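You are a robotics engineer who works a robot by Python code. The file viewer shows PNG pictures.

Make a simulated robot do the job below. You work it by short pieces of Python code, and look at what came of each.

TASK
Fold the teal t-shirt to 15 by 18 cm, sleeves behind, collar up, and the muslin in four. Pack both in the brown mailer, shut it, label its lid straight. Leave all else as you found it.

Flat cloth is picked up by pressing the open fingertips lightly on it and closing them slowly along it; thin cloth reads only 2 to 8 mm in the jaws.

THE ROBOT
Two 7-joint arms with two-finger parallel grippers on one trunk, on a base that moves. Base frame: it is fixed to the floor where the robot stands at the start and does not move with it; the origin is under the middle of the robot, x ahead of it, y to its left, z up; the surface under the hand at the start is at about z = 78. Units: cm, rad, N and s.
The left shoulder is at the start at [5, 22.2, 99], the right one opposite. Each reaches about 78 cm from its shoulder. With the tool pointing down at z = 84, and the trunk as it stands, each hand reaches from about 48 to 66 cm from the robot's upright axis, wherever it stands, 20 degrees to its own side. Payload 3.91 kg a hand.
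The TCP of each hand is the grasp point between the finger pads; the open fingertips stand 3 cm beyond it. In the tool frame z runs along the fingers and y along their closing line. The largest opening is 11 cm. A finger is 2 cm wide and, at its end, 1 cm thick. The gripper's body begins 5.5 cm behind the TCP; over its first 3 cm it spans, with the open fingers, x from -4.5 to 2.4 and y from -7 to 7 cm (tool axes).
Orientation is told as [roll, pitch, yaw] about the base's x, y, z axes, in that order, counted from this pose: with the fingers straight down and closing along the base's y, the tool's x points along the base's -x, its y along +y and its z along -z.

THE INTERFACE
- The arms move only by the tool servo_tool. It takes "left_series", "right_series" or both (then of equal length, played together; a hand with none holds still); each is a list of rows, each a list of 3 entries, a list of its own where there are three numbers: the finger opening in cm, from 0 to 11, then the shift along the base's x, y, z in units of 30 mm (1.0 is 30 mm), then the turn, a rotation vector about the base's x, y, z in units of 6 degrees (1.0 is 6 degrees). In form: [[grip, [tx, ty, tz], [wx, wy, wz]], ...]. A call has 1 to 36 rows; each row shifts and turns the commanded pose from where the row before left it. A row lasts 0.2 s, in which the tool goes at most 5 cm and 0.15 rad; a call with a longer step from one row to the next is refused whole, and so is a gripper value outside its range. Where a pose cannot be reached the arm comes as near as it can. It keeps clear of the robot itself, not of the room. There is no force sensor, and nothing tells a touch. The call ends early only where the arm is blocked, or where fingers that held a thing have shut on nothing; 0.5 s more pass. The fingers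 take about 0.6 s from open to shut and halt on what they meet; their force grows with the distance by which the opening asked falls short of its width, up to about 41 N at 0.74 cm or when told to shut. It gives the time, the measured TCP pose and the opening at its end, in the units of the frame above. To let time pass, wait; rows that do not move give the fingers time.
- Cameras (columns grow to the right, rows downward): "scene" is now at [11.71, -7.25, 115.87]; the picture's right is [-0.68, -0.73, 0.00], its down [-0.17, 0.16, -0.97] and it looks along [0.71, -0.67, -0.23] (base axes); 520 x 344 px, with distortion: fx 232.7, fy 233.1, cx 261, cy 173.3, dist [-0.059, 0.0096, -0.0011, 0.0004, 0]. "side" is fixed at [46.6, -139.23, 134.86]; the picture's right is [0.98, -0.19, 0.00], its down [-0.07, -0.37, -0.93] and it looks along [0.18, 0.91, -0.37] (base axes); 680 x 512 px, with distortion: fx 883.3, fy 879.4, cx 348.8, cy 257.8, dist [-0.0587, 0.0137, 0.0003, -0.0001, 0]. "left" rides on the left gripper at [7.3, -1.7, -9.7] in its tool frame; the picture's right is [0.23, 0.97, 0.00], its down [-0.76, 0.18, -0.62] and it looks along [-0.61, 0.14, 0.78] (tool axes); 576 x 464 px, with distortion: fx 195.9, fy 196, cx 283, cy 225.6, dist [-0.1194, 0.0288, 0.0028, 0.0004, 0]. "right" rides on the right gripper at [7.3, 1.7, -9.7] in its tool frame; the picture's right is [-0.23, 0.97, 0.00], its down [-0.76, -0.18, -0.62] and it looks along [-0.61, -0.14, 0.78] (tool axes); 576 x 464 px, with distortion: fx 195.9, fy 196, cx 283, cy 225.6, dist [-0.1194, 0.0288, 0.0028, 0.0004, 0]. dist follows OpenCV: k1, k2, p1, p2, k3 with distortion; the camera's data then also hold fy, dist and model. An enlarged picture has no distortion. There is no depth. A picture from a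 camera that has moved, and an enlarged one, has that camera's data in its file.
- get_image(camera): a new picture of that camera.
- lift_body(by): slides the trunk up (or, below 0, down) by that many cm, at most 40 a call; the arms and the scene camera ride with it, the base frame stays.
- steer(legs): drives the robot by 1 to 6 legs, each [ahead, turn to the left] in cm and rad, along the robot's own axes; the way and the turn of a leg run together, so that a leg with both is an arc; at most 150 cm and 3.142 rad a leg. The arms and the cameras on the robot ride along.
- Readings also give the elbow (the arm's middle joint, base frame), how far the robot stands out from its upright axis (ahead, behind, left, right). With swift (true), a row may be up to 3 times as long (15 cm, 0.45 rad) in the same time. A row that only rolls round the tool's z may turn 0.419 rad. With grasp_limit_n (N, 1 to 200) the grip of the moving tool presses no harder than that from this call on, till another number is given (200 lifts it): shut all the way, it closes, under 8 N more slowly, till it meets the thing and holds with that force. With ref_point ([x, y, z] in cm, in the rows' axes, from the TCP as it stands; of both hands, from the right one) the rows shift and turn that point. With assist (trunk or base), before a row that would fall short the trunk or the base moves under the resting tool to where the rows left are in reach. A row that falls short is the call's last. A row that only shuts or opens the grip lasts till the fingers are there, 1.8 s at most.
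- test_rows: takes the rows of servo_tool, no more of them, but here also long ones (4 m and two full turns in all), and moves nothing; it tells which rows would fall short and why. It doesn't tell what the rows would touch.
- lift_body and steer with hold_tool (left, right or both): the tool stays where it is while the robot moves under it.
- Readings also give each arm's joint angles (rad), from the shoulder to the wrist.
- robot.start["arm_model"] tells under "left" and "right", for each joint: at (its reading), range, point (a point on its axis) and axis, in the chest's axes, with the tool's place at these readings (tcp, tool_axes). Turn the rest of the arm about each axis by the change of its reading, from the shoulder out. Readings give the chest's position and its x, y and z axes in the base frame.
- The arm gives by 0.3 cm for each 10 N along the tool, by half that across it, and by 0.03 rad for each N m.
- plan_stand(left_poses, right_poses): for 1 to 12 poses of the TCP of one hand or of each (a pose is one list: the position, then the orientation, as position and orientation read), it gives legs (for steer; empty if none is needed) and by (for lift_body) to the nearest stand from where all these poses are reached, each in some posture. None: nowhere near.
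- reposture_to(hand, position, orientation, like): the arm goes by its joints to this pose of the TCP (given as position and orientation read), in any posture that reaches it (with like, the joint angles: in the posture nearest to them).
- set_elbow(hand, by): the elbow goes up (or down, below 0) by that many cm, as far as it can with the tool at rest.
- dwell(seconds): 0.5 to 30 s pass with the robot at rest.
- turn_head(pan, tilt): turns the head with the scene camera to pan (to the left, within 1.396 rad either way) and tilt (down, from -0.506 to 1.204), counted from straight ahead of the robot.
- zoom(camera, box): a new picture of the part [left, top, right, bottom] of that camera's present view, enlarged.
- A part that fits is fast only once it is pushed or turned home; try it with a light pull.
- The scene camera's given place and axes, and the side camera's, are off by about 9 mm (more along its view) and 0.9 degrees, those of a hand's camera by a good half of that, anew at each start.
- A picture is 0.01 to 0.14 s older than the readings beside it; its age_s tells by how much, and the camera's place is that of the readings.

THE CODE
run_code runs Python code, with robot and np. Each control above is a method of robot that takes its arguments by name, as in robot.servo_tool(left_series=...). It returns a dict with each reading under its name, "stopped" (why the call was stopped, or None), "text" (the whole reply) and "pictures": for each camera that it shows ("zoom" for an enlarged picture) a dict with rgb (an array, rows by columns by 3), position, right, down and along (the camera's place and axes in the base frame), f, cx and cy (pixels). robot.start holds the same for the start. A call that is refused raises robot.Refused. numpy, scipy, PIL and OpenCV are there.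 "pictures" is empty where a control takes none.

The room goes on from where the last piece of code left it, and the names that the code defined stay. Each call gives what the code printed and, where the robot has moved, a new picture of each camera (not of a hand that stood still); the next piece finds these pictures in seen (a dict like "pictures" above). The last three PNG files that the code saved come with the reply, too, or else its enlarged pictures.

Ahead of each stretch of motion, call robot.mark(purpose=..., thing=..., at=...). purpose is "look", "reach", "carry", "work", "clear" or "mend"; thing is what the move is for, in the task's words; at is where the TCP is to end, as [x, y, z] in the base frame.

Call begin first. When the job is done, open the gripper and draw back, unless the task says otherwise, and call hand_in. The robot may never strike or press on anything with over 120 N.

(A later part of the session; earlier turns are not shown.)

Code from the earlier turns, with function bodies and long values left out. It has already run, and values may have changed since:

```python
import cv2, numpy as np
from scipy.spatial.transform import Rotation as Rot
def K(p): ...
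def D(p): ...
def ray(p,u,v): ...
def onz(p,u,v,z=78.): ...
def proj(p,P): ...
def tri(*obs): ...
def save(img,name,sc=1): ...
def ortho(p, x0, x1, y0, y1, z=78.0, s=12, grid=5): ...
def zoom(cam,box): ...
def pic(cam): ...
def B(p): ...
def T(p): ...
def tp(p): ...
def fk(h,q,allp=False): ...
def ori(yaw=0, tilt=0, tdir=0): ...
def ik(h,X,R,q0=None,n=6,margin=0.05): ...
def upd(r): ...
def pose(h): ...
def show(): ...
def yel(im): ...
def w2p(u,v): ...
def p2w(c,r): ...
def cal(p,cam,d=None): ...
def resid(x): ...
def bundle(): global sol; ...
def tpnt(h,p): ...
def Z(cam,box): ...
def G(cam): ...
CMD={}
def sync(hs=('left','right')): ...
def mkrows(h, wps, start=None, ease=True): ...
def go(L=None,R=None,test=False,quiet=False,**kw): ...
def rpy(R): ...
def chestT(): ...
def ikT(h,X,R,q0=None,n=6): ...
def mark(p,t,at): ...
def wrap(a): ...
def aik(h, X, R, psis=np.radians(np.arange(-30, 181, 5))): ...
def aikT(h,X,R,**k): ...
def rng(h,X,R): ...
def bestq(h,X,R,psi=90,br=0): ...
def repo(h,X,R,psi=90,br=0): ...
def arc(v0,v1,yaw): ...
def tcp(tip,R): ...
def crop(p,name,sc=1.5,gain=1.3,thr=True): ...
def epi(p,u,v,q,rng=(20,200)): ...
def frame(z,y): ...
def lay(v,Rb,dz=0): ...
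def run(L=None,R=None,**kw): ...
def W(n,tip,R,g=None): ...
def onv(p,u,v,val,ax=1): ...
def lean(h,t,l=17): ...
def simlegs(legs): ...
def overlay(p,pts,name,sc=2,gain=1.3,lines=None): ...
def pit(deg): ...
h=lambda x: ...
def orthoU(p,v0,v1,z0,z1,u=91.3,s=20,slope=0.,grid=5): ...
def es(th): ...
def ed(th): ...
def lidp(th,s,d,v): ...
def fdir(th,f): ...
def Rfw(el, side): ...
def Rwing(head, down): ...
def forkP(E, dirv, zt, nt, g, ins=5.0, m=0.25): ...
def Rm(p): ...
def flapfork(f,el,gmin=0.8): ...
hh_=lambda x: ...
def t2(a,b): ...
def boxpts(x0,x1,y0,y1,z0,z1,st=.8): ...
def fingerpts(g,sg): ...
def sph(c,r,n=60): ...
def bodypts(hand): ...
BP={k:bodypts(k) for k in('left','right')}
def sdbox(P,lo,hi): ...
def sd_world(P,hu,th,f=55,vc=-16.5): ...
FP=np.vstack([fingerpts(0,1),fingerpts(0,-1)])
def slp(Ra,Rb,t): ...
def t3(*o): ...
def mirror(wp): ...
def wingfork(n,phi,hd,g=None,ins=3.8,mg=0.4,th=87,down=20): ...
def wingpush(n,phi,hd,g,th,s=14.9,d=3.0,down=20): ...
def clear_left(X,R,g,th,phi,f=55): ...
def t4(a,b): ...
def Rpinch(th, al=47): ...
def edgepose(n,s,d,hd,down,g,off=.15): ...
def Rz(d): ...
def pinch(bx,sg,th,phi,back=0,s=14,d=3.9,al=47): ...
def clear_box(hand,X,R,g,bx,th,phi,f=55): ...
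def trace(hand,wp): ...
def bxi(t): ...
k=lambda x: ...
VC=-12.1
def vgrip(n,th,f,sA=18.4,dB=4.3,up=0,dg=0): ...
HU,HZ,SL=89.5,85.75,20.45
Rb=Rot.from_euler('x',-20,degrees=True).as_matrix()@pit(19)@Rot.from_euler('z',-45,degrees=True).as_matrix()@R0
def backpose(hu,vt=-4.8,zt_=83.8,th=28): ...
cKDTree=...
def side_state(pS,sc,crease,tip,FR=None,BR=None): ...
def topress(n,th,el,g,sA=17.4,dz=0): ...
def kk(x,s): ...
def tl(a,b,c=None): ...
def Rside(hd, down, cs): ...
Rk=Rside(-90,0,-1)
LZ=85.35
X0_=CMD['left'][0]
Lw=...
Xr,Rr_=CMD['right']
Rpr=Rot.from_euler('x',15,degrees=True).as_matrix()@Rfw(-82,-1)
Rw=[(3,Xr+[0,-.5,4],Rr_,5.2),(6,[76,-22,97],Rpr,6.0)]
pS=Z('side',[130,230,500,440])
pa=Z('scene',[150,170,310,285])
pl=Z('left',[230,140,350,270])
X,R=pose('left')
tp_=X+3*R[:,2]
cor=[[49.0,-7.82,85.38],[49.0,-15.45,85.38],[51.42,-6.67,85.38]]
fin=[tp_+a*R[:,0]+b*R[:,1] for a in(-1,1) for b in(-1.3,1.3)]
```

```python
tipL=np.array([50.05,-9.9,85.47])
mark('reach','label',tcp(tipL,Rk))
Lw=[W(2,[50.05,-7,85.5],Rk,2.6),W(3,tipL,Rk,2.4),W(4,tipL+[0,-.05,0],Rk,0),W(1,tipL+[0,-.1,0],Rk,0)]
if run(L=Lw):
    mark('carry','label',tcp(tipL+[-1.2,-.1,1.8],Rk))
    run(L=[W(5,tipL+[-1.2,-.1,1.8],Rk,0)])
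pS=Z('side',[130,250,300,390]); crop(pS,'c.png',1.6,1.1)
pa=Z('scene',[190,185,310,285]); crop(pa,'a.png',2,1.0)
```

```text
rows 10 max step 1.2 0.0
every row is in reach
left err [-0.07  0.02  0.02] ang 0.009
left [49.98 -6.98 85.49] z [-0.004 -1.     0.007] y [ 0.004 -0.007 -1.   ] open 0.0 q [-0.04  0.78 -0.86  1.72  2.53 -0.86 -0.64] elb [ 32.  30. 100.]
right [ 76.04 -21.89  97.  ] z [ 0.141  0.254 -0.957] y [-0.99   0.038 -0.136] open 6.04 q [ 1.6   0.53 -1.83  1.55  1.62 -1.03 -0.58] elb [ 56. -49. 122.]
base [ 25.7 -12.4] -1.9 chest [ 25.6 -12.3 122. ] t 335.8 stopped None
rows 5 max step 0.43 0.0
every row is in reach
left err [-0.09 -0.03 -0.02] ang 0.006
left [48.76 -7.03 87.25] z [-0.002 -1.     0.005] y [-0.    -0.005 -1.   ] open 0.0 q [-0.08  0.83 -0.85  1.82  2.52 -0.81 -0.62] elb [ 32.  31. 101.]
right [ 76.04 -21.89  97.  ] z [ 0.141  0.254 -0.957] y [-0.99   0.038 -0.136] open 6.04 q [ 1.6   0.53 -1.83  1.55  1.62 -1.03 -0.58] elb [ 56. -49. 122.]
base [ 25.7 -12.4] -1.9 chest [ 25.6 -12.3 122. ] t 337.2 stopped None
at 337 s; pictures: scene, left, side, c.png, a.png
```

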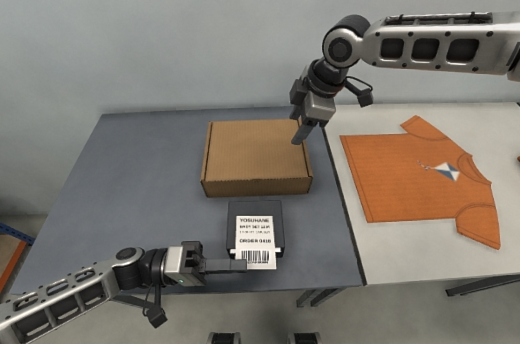

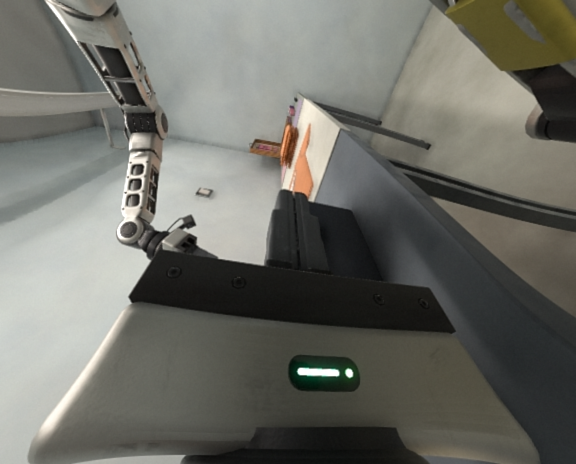

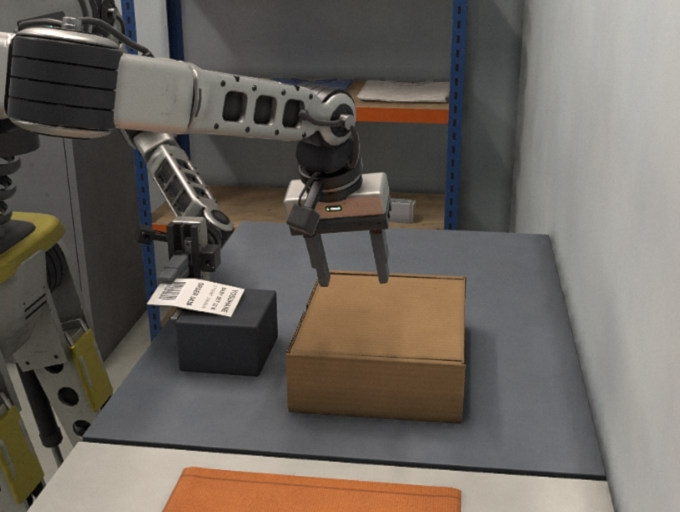

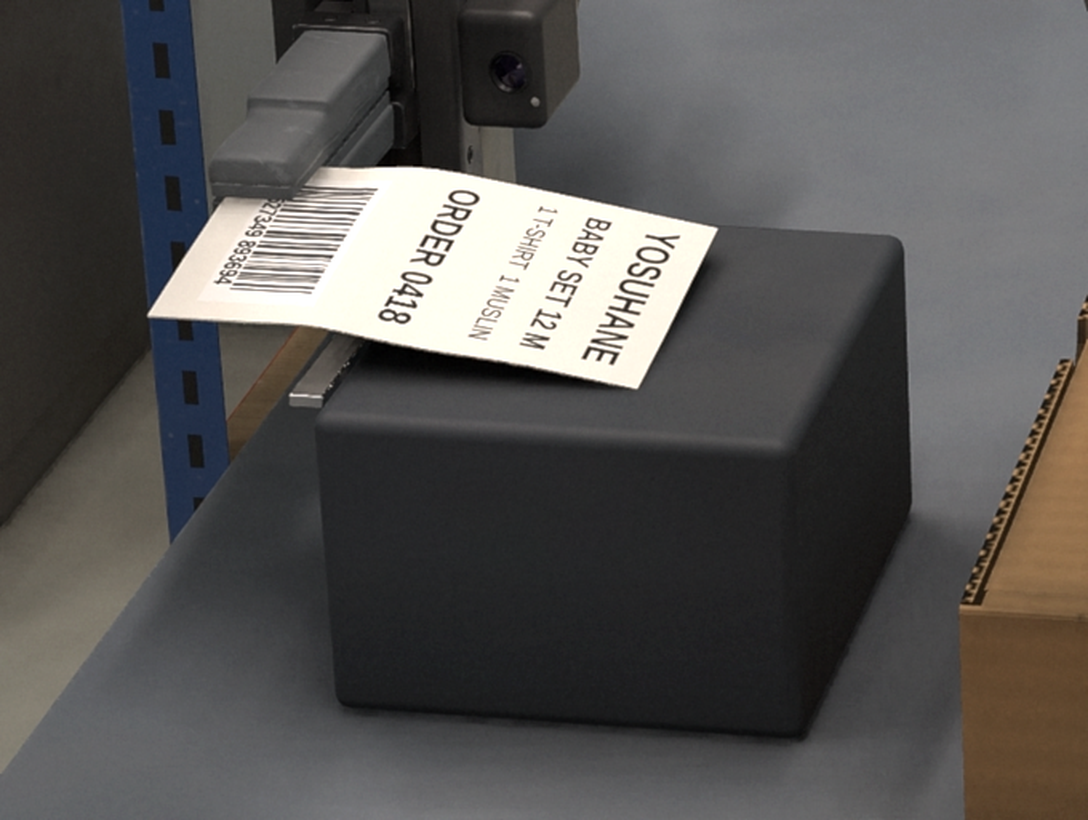

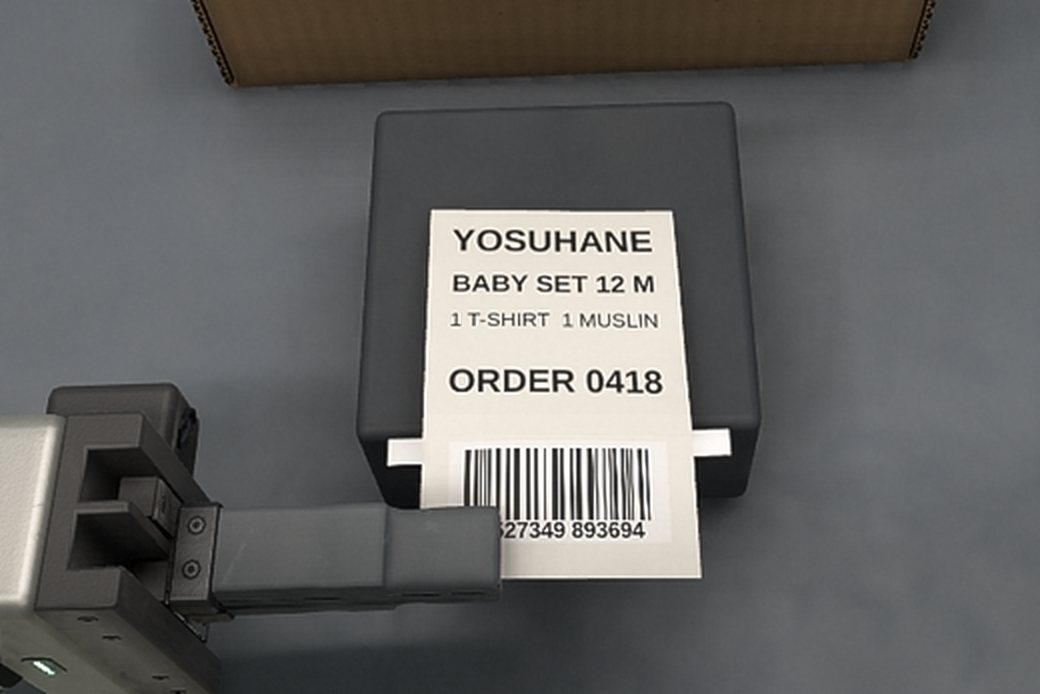

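```python
def Rlab(beta,yaw=0): return Rz(yaw)@Rot.from_euler('y',beta,degrees=True).as_matrix()@Rk
print((Rot.from_euler('y',15,degrees=True).as_matrix()@[1,0,0]))
Rq=ori(0,22,0); print(Rq[:,2],Rq[:,0])
Lw=[W(4,[50.5,-8.3,92],Rlab(0),0),W(6,[68,-6.4,93],Rlab(6),0),W(5,[74.4,-6.6,91.6],Rlab(14),0)]
Rw=[(4,CMD['right'][0]+[1,0,1.5],slp(CMD['right'][1],Rq,.3),5),W(11,[83.6,-13,93.5],Rq,3.4)]
tr=trace('right',Rw)
for i,(X,R,g) in enumerate(trace('left',Lw)):
    Xr,Rr_,_=tr[min(i,len(tr)-1)]
    dd=cKDTree(Xr+np.vstack([BP['right'],fingerpts(4,1)])@Rr_.T).query(X+np.vstack([BP['left'],FP])@R.T)[0].min()
    print(X.round(1),*[c[3:] for c in clear_box('left',X,R,g,(HU+.1,VC,HZ+.2,0),0,90,90)],round(dd,1))
mark('carry','label',Lw[-1][1])
go(Lw,Rw,test=True)
```

```text
[ 0.96592583  0.         -0.25881905]
[ 0.37460659  0.         -0.92718385] [-0.92718385  0.         -0.37460659]
[49.  -6.5 88.8] [18.7  1.7  9.4] [15.1  4.8  3.8] 24.9
[49.3 -6.1 90.3] [18.5  3.2 10.9] [14.8  5.2  5.3] 24.4
[49.9 -5.7 91.4] [18.2  4.3 12. ] [14.5  5.6  6.4] 24.0
[50.5 -5.3 92. ] [17.7  4.9 12.6] [14.  6.  7.] 23.6
[52.  -4.9 92.3] [16.4  5.2 12.9] [12.6  6.4  7.2] 22.4
[54.9 -4.5 92.5] [13.8  5.6 13.1] [10.   6.8  7.4] 20.3
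[58.4 -4.1 92.7] [10.7  5.8 13.3] [6.9 7.2 7.6] 17.9
[62.2 -3.7 92.9] [ 7.8  6.1 13.4] [4.5 7.6 7.7] 15.5
[65.6 -3.5 93. ] [ 6.   6.5 13.5] [1.4 7.8 7.8] 13.5
[68.  -3.4 93. ] [ 5.6  7.4 13.5] [0.7 8.1 7.8] 11.9
[69.7 -3.4 92.9] [ 5.5  8.4 13.4] [0.7 8.5 7.7] 10.6
[71.3 -3.4 92.7] [ 5.3  9.3 13.2] [0.7 9.1 7.4] 9.6
[72.6 -3.4 92.4] [ 5.  10.2 12.9] [0.7 9.7 7.1] 8.8
[73.7 -3.5 92.1] [ 4.6 10.8 12.5] [ 0.6 10.2  6.7] 8.1
[74.4 -3.6 91.6] [ 4.1 11.2 12. ] [ 0.5 10.5  6.2] 7.5
rows 15 max step 3.78 0.115
every row is in reach
at 337 s; pictures: scene, side
```

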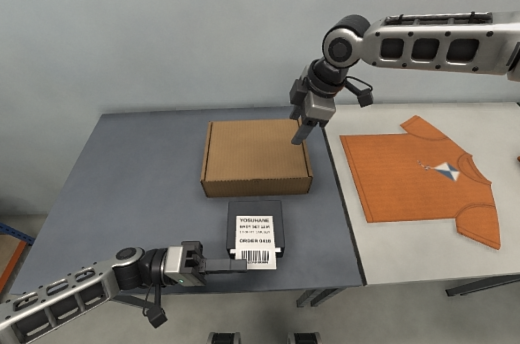

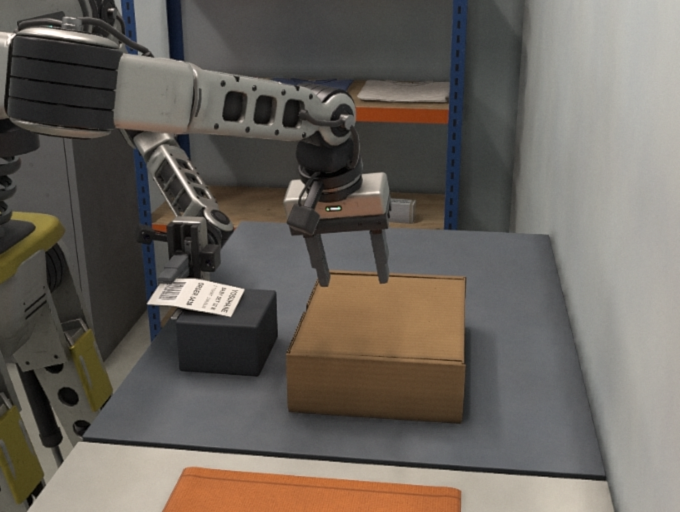

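```python
Lw=[W(4,[50.5,-8.3,92],Rlab(0),0),W(6,[68,-6.0,93.3],Rlab(3),0),W(5,[74.4,-6.3,92],Rlab(8),0)]
Rw=[(4,CMD['right'][0]+[1,0,.5],slp(CMD['right'][1],Rq,.3),5),W(11,[83.6,-21,93],Rq,3.4)]
run(Lw,Rw)
pS=Z('side',[250,200,480,400]); crop(pS,'c.png',1.6,1.1)
pa=Z('scene',[185,105,325,205]); crop(pa,'a.png',2.4,1.0)
```

```text
rows 15 max step 3.79 0.115
every row is in reach
left err [-0.07 -0.05  0.03] ang 0.004
right err [-0.02  0.14 -0.06] ang 0.007
left [74.33 -3.35 92.03] z [-0.002 -1.     0.002] y [-0.143 -0.002 -0.99 ] open 0.0 q [ 0.61  0.53 -0.8   1.04  2.48 -1.26 -0.15] elb [ 48.  23. 101.]
right [ 82.46 -20.86  95.72] z [ 0.373 -0.003 -0.928] y [0.007 1.    0.   ] open 3.54 q [ 1.57  0.31 -1.86  1.35  1.28 -1.1   1.14] elb [ 59. -43. 121.]
base [ 25.7 -12.4] -1.9 chest [ 25.6 -12.3 122. ] t 340.7 stopped None
at 341 s; pictures: scene, right, left, side, c.png, a.png
```

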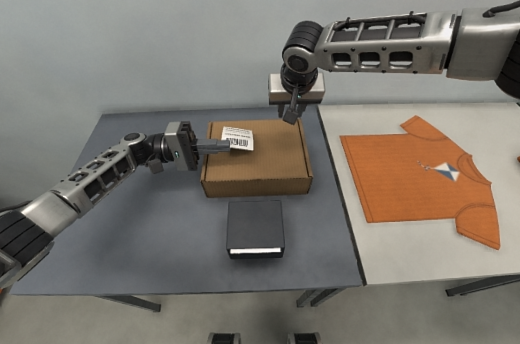

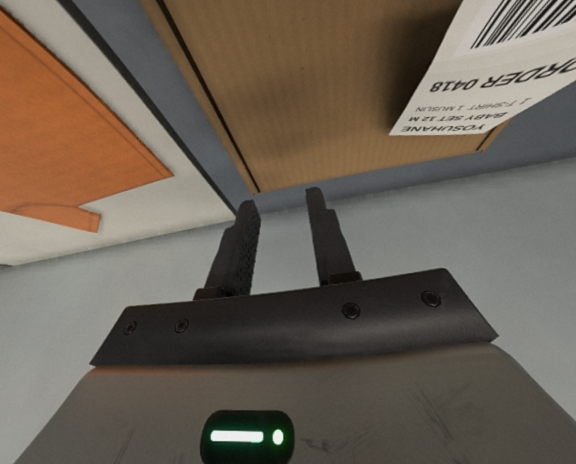

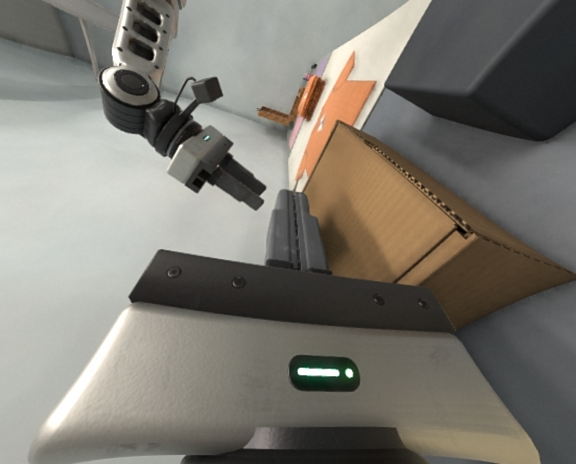

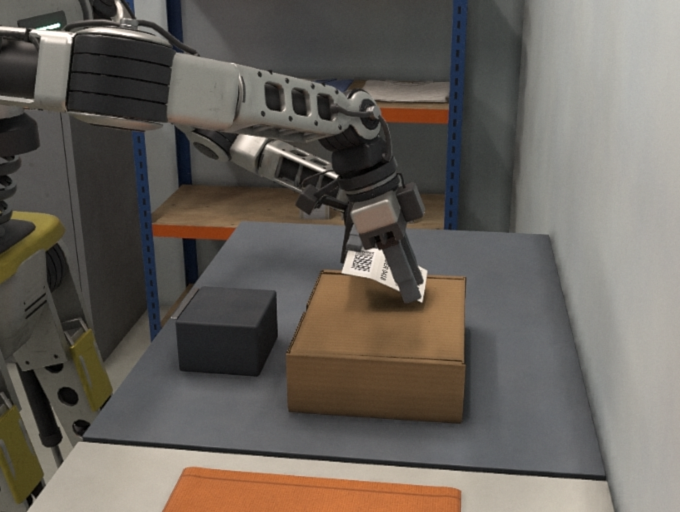

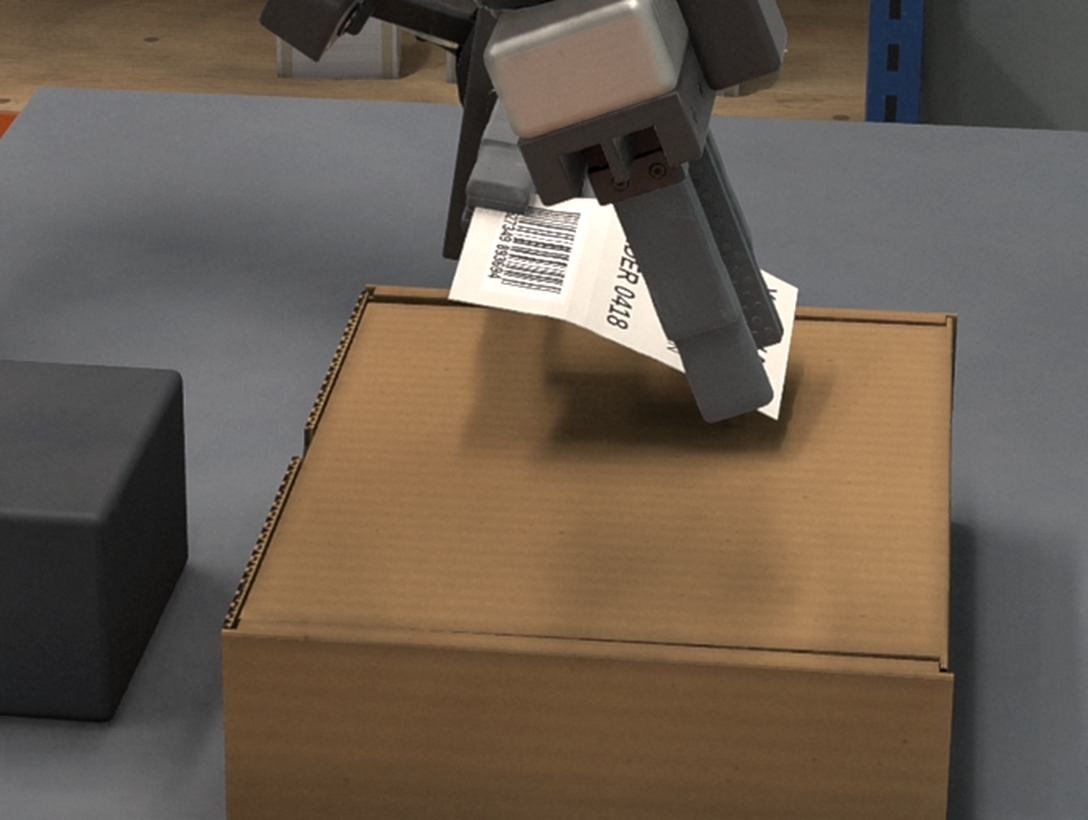

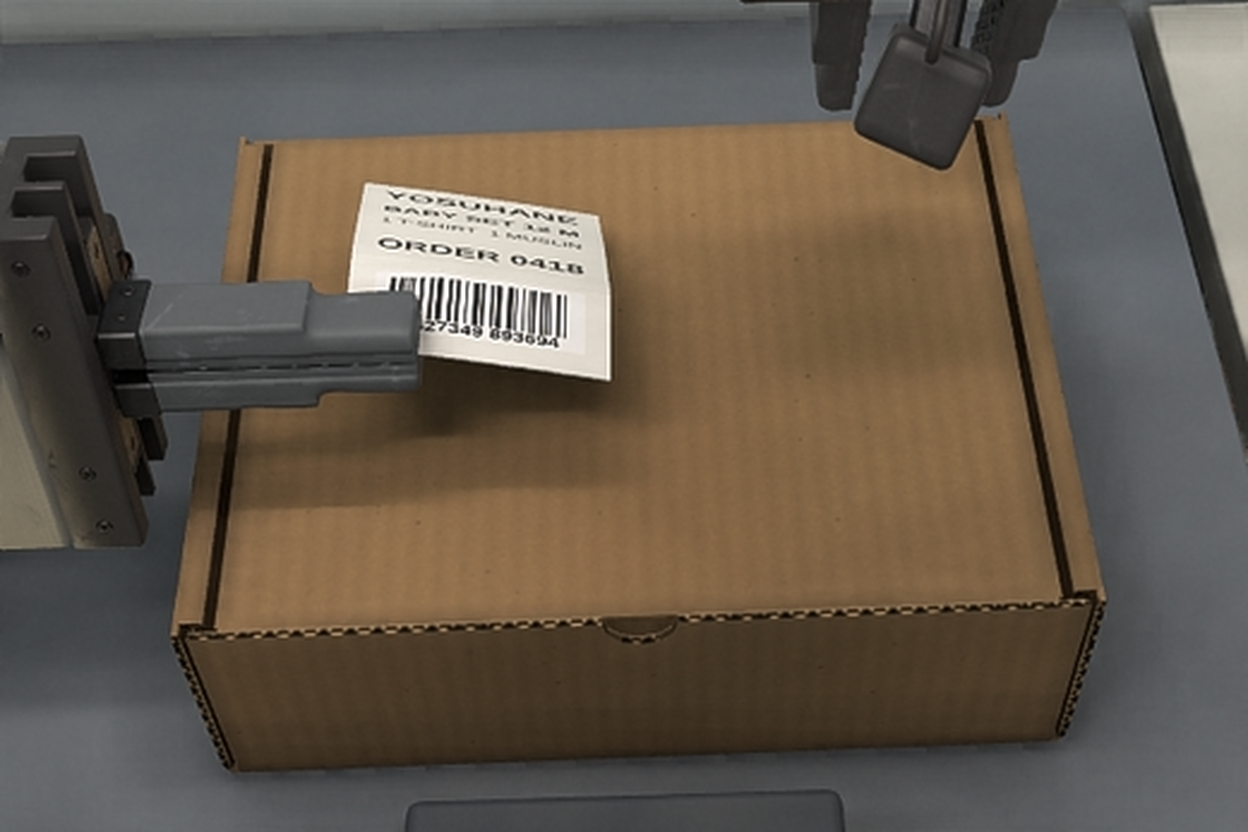

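```python
def tq(a,b): return tri((pa,kk(a[0],2.4),kk(a[1],2.4)),(pS,kk(b[0],1.6),kk(b[1],1.6)))
NR=tq((611,380),(448,298)); FR_=tq((598,215),(778,418)); FL_=tq((366,182),(798,290)); HR=tq((610,283),(557,320)); NM=tq((419,356),(474,210))
for n_,v_ in(('NR',NR),('HR',HR),('FR',FR_),('FL',FL_),('NM',NM)): print(n_,v_)
e=FL_[0]-FR_[0]; print('far edge',e,np.degrees(np.arctan2(-e[0],e[1])),np.linalg.norm(e))
e=NM[0]-NR[0]; print('near edge',e,np.degrees(np.arctan2(-e[0],e[1])))
e=FR_[0]-NR[0]; print('right edge',e,np.degrees(np.arctan2(e[1],e[0])))
Bx=[onz(pa,kk(x,2.4),kk(y,2.4),85.9) for x,y in[(172,637),(1105,601),(241,141),(1005,117),(209,625),(268,145),(1067,592),(978,122)]]
print(np.round(Bx,2)); 
for i,j in((0,2),(1,3),(4,5),(6,7)): e=Bx[j]-Bx[i]; print(np.degrees(np.arctan2(e[1],e[0])).round(2))
for i,j in((1,0),(3,2)): e=Bx[j]-Bx[i]; print(np.degrees(np.arctan2(-e[0],e[1])).round(2))
```

```text
NR (array([ 73.31, -11.64,  90.86]), [0.02, 0.02])
HR (array([ 77.02, -11.74,  90.53]), [0.25, 0.25])
FR (array([ 83.92, -11.18,  87.  ]), [0.06, 0.06])
FL (array([84.16, -3.73, 88.45]), [0.03, 0.03])
NM (array([73.46, -6.36, 91.88]), [0.0, 0.0])
far edge [0.24 7.45 1.45] -1.845131967647857 7.593589401593952
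near edge [0.15 5.28 1.02] -1.6272833223934977
right edge [10.61  0.46 -3.86] 2.482522477495231
[[ 68.34   1.17  85.9 ]
 [ 68.63 -25.72  85.9 ]
 [ 89.09   1.28  85.9 ]
 [ 89.28 -25.51  85.9 ]
 [ 68.72   0.16  85.9 ]
 [ 88.85   0.32  85.9 ]
 [ 68.99 -24.67  85.9 ]
 [ 89.06 -24.53  85.9 ]]
0.3
0.59
0.46
0.4
0.63
0.41
at 341 s; pictures: none, as the robot has not moved
```

```python
Lw=[W(3,[74.9,-6.7,90.9],Rlab(8,2.3),0),W(5,[74.3,-6.75,88.25],Rlab(10,2.3),0)]
for X,R,g in trace('left',Lw): print(X.round(1),*[c[3:] for c in clear_box('left',X,R,g,(89.5,-12.2,86.0,0.4),0,90,90)])
mark('carry','label',Lw[-1][1])
run(L=Lw)
pS=Z('side',[250,200,480,400]); crop(pS,'c.png',1.6,1.1)
pa=Z('scene',[185,105,325,205]); crop(pa,'a.png',2.4,1.0)
save(ortho(pa,66,92,-28,4,85.9,30,5),'b.png')
```

```text
[74.6 -3.5 91.7] [ 4.2 11.5 12.1] [ 0.8 11.1  6.4]
[74.7 -3.6 91.3] [ 3.9 11.4 11.8] [ 0.6 11.   6. ]
[74.8 -3.7 90.9] [ 3.5 11.3 11.4] [ 0.5 10.9  5.6]
[74.8 -3.7 90.5] [ 3.  11.1 10.9] [ 0.5 10.9  5.2]
[74.7 -3.7 90. ] [ 2.5 10.9 10.4] [ 0.4 10.8  4.7]
[74.6 -3.7 89.4] [ 2.  10.7  9.9] [ 0.4 10.7  4.1]
[74.4 -3.8 88.9] [ 1.4 10.4  9.3] [ 0.4 10.5  3.5]
[74.2 -3.8 88.3] [ 0.8 10.   8.7] [ 0.4 10.3  2.9]
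rows 8 max step 0.66 0.013
every row is in reach
left err [-0.09 -0.02  0.03] ang 0.001
left [74.09 -3.78 88.28] z [ 0.04  -0.999  0.001] y [-0.174 -0.008 -0.985] open 0.0 q [ 0.58  0.47 -0.79  0.92  2.47 -1.27 -0.22] elb [ 48.  21. 100.]
right [ 82.48 -20.88  95.77] z [ 0.373 -0.001 -0.928] y [0.004 1.    0.   ] open 3.54 q [ 1.57  0.31 -1.86  1.35  1.28 -1.1   1.13] elb [ 59. -43. 121.]
base [ 25.7 -12.4] -1.9 chest [ 25.6 -12.3 122. ] t 342.8 stopped None
at 343 s; pictures: scene, left, side, c.png, a.png, b.png
```

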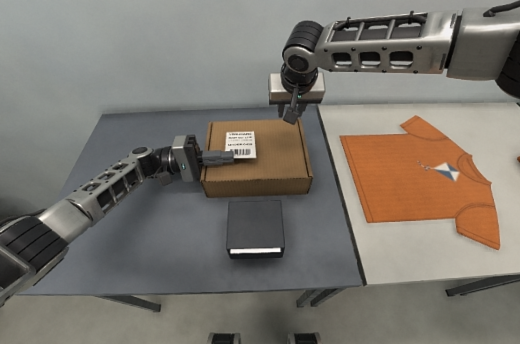

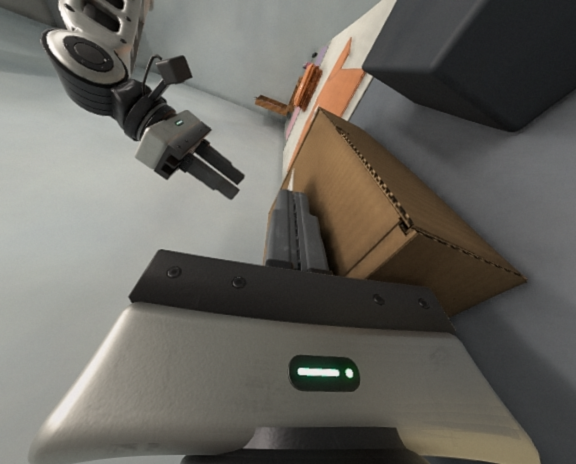

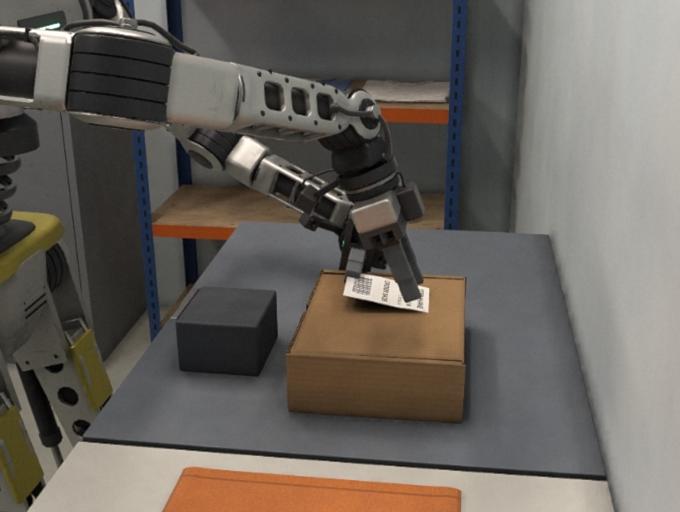

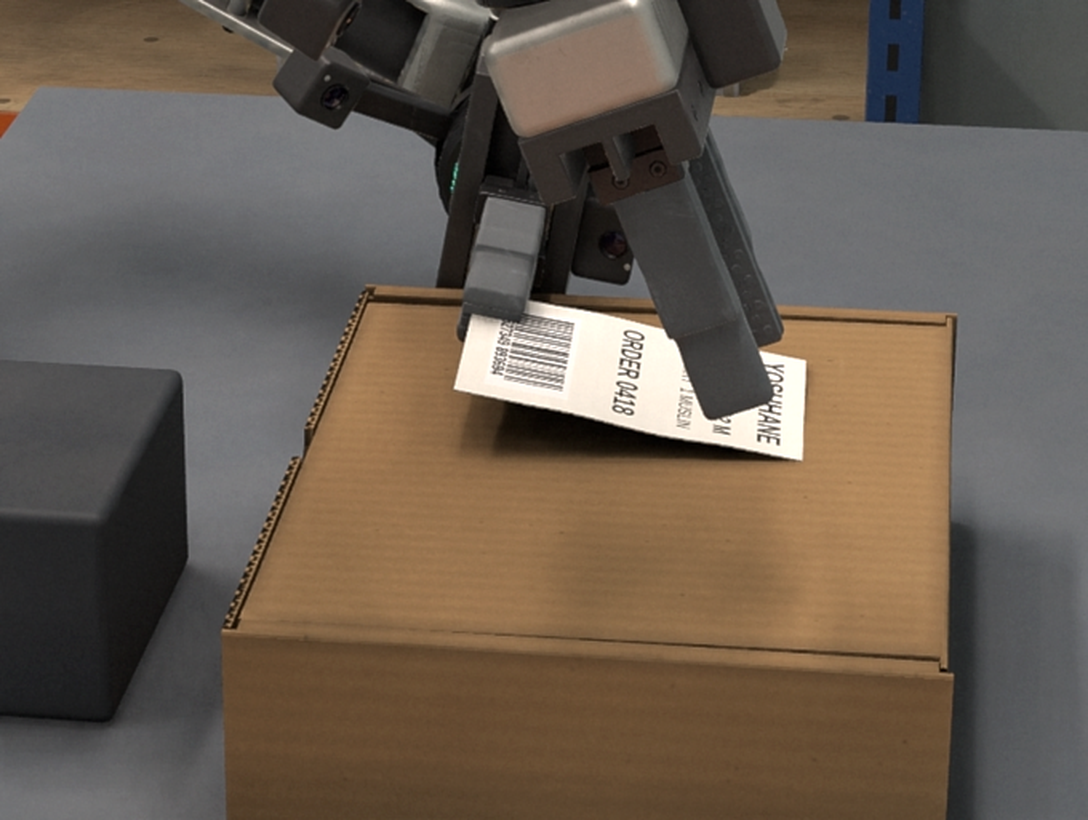

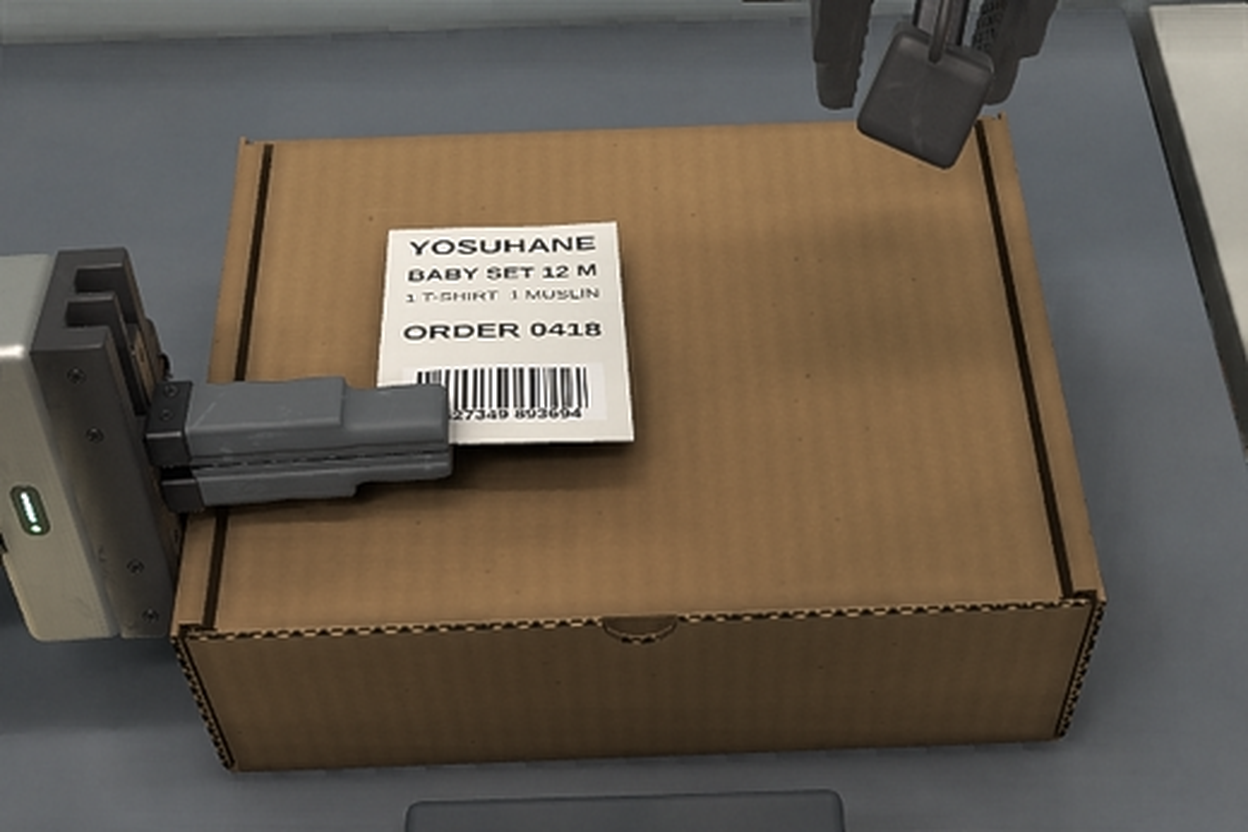

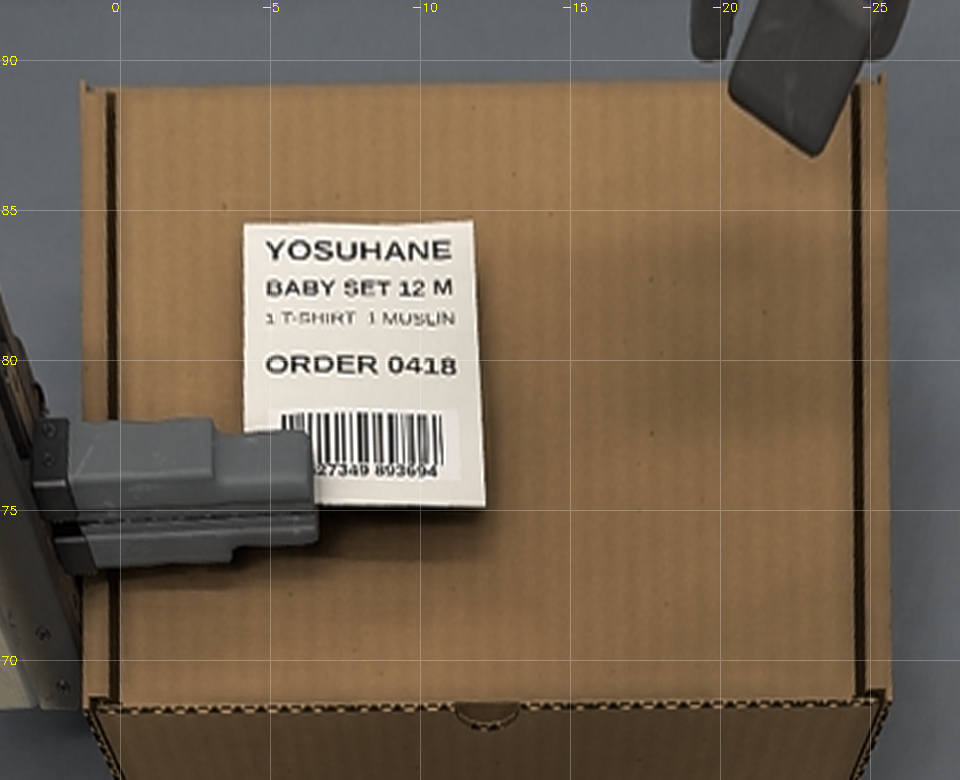

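```python
VLb=-7.95
Rw=[W(6,[83.5,VLb-1.2,90],Rq,3.4),W(2,[83.45,VLb-.1,87.3],Rq,3.4),W(3,[83.45,VLb-.1,85.8],Rq,3.4)]
XL_,RL_=CMD['left']
for X,R,g in trace('right',Rw):
    print(X.round(1),cKDTree(X+np.vstack([BP['right'],fingerpts(3.4,1)])@R.T).query(XL_+np.vstack([BP['left'],fingerpts(1.6,1),fingerpts(1.6,-1)])@RL_.T)[0].min().round(1))
mark('work','label',Rw[-1][1])
run(R=Rw)
pS=Z('side',[250,200,480,400]); crop(pS,'c.png',1.6,1.1)
pr=Z('right',[130,0,460,260]); crop(pr,'a.png',1.6,1.2)
```

```text
[ 82.5 -18.1  95.7] 11.2
[ 82.5 -15.6  95.4] 9.7
[ 82.4 -13.4  94.9] 8.2
[ 82.4 -11.6  94.3] 7.3
[ 82.4 -10.2  93.6] 5.9
[82.4 -9.1 92.8] 4.6
[82.3 -8.4 91.4] 3.4
[82.3 -8.  90.1] 3.0
[82.3 -8.  89.4] 3.0
[82.3 -8.  88.8] 3.0
[82.3 -8.  88.6] 2.9
rows 11 max step 2.88 0.0
every row is in reach
right err [-0.05  0.18  0.55] ang 0.002
left [74.13 -3.76 88.26] z [ 0.044 -0.999 -0.002] y [-0.174 -0.006 -0.985] open 0.0 q [ 0.58  0.46 -0.79  0.92  2.47 -1.27 -0.22] elb [ 48.  21. 100.]
right [82.27 -7.87 89.13] z [ 0.375 -0.001 -0.927] y [0.002 1.    0.   ] open 3.53 q [ 1.4  -0.14 -1.9   0.86  1.26 -1.04  1.16] elb [ 59. -29. 116.]
base [ 25.7 -12.4] -1.9 chest [ 25.5 -12.4 122.1] t 345.2 stopped None
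at 345 s; pictures: scene, right, side, c.png, a.png
```

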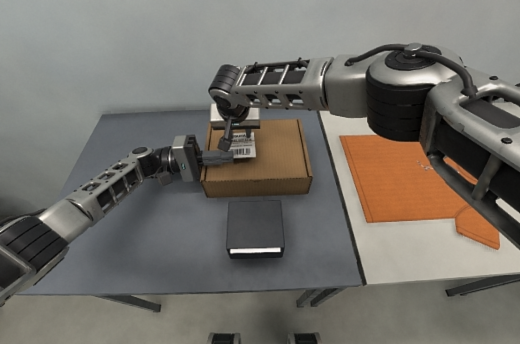

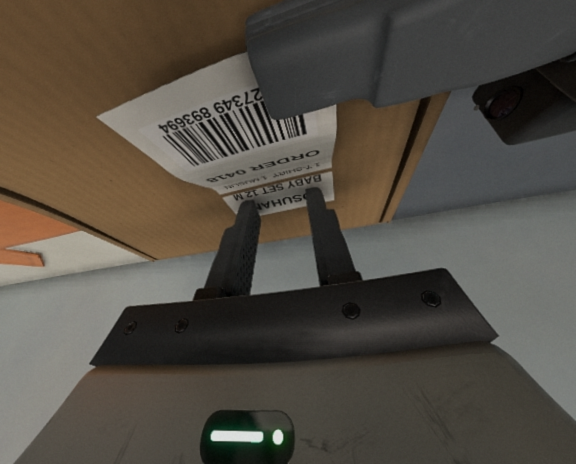

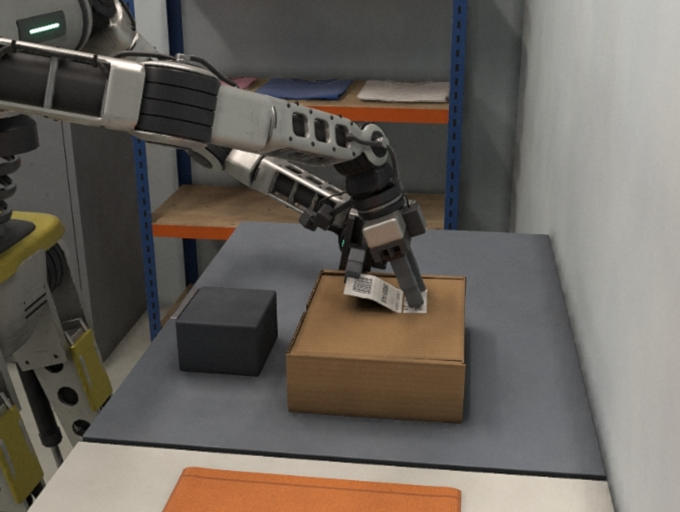

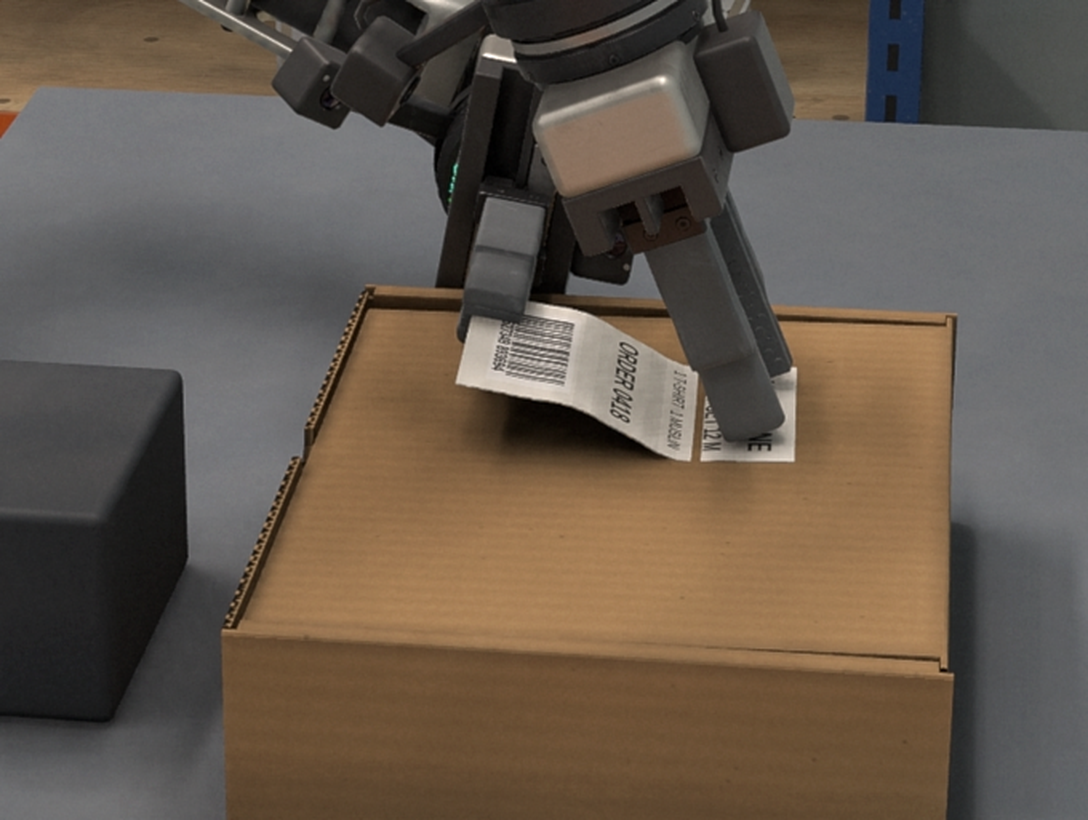

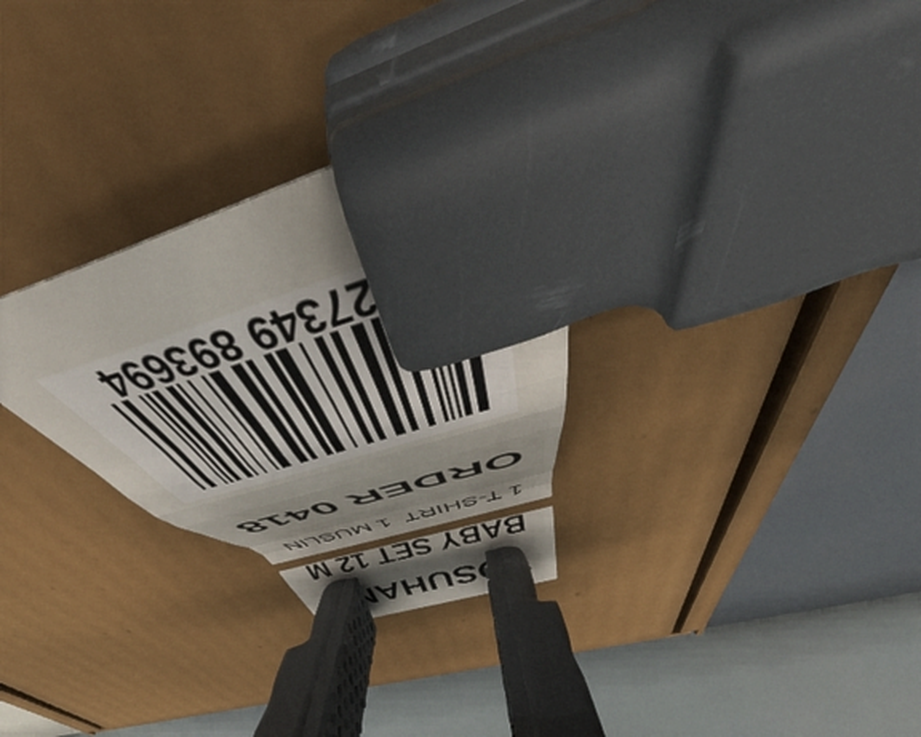

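```python
Rl_=Rlab(10,2.3)
Lw=[W(2,[74.3,-6.65,88.55],Rl_,1.4),W(3,[74.2,-2.5,88.55],Rl_,1.5),W(5,[71,8,93],Rz(15)@Rlab(0,0),2.5)]
mark('clear','label',Lw[-1][1])
run(L=Lw)
pS=Z('side',[250,200,480,400]); crop(pS,'c.png',1.6,1.1)
pr=Z('right',[80,0,460,260]); crop(pr,'a.png',1.6,1.2)
```

```text
rows 10 max step 3.04 0.056
every row is in reach
left err [-0.17  0.01  0.08] ang 0.003
left [70.06 10.91 93.08] z [ 0.259 -0.966  0.002] y [ 0.003 -0.002 -1.   ] open 2.5 q [ 0.17  0.78 -0.33  1.32  2.48 -1.24 -0.25] elb [ 38.  30. 101.]
right [82.3  -7.86 89.12] z [ 0.375  0.    -0.927] y [-0.  1.  0.] open 3.53 q [ 1.4  -0.14 -1.9   0.86  1.26 -1.04  1.15] elb [ 59. -29. 116.]
base [ 25.7 -12.4] -1.9 chest [ 25.5 -12.4 122. ] t 347.6 stopped None
at 348 s; pictures: scene, left, side, c.png, a.png
```

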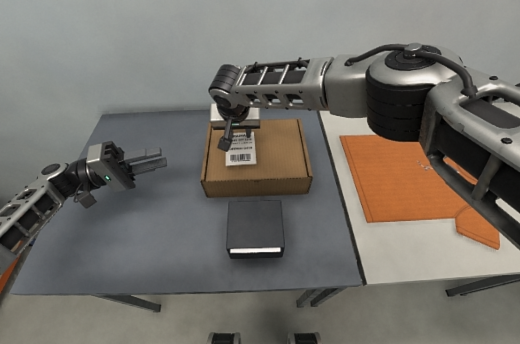

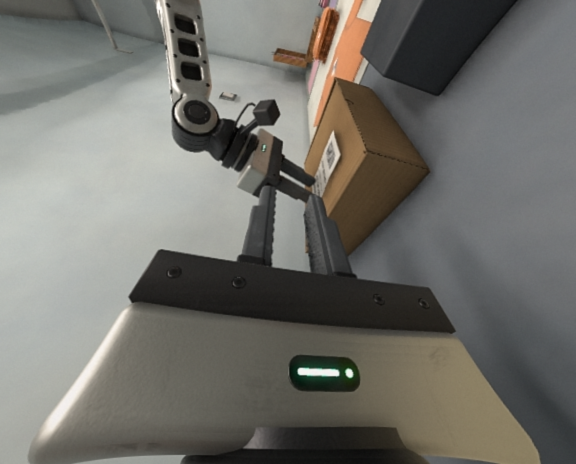

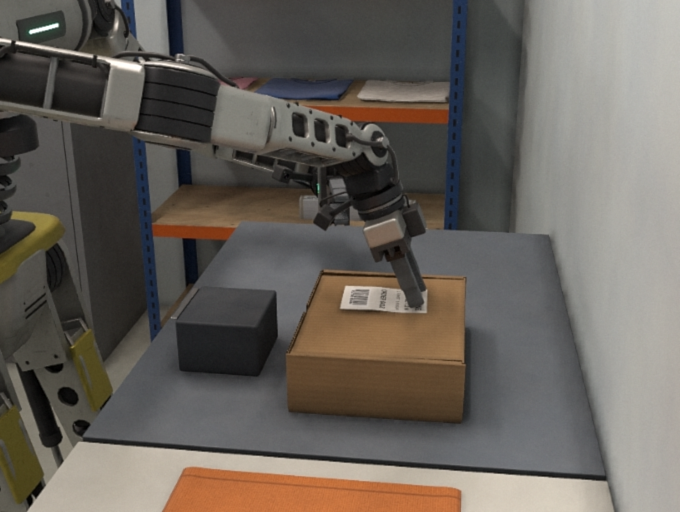

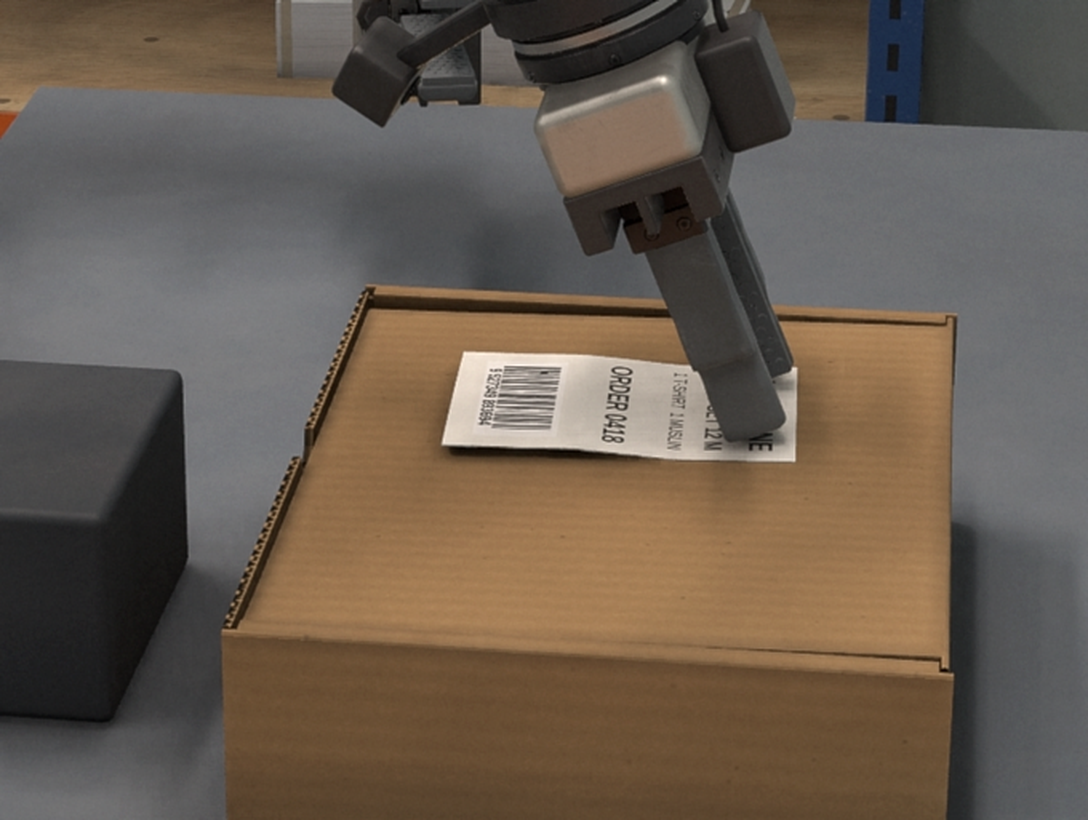

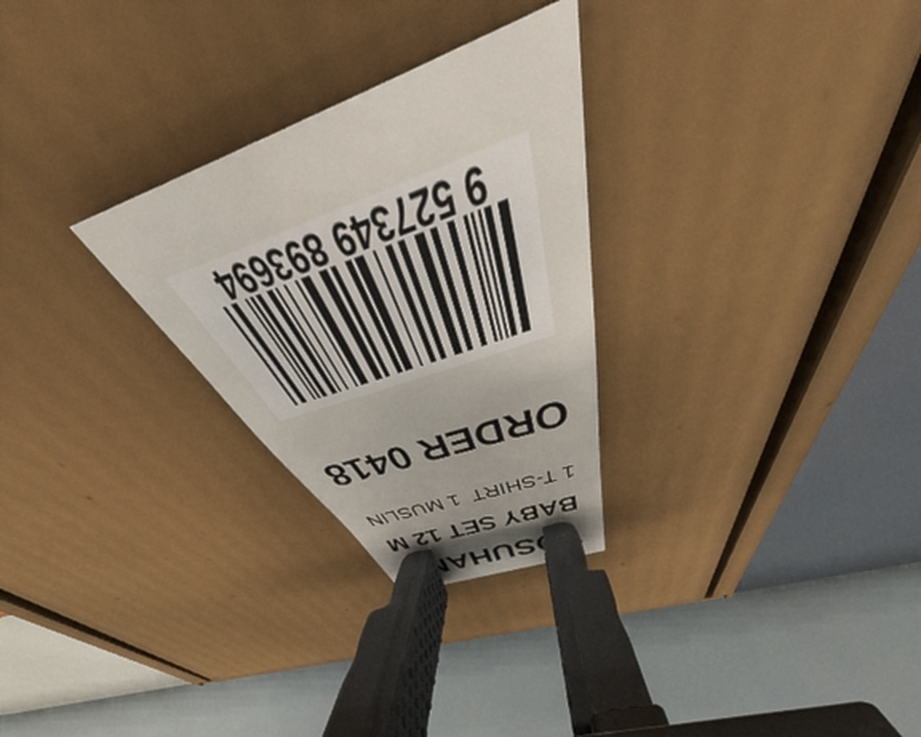

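```python
v_=VLb-.1
Rw=[W(2,[82.8,v_,87.4],Rq,3.4),W(2,[79.7,v_,87.4],Rq,3.4),W(3,[79.5,v_,85.75],Rq,3.4),W(2,[79.5,v_,85.7],Rq,3.4),
    W(2,[78.8,v_,87.3],Rq,3.4),W(2,[75.8,v_,87.3],Rq,3.4),W(3,[75.6,v_,85.65],Rq,3.4),W(2,[75.6,v_,85.6],Rq,3.4)]
mark('work','label',Rw[-1][1])
run(R=Rw)
mark('clear','label',tcp([68,-30,100],Rq))
Rw=[W(3,[75,v_-.5,89.5],Rq,4),W(7,[68,-30,100],Rq,7)]
Lw=[(3,CMD['left'][0]+[-1,1,1],None,3.5),(7,[60,20,101],Rz(40)@Rside(-90,20,-1),7)]
go(Lw,Rw,test=True)
```

```text
rows 18 max step 1.65 0.0
every row is in reach
right err [-0.02  0.15  0.57] ang 0.004
left [70.09 10.86 93.05] z [ 0.257 -0.966  0.003] y [ 0.003 -0.003 -1.   ] open 2.5 q [ 0.18  0.78 -0.33  1.32  2.48 -1.24 -0.25] elb [ 38.  30. 101.]
right [74.46 -7.9  88.95] z [ 0.376  0.001 -0.926] y [0.003 1.    0.002] open 3.53 q [ 1.45 -0.02 -1.95  1.33  1.12 -1.12  1.52] elb [ 59. -33. 118.]
base [ 25.7 -12.4] -1.9 chest [ 25.5 -12.4 122. ] t 351.3 stopped None
rows 10 max step 5.37 0.08
every row is in reach
at 351 s; pictures: scene, right, side
```

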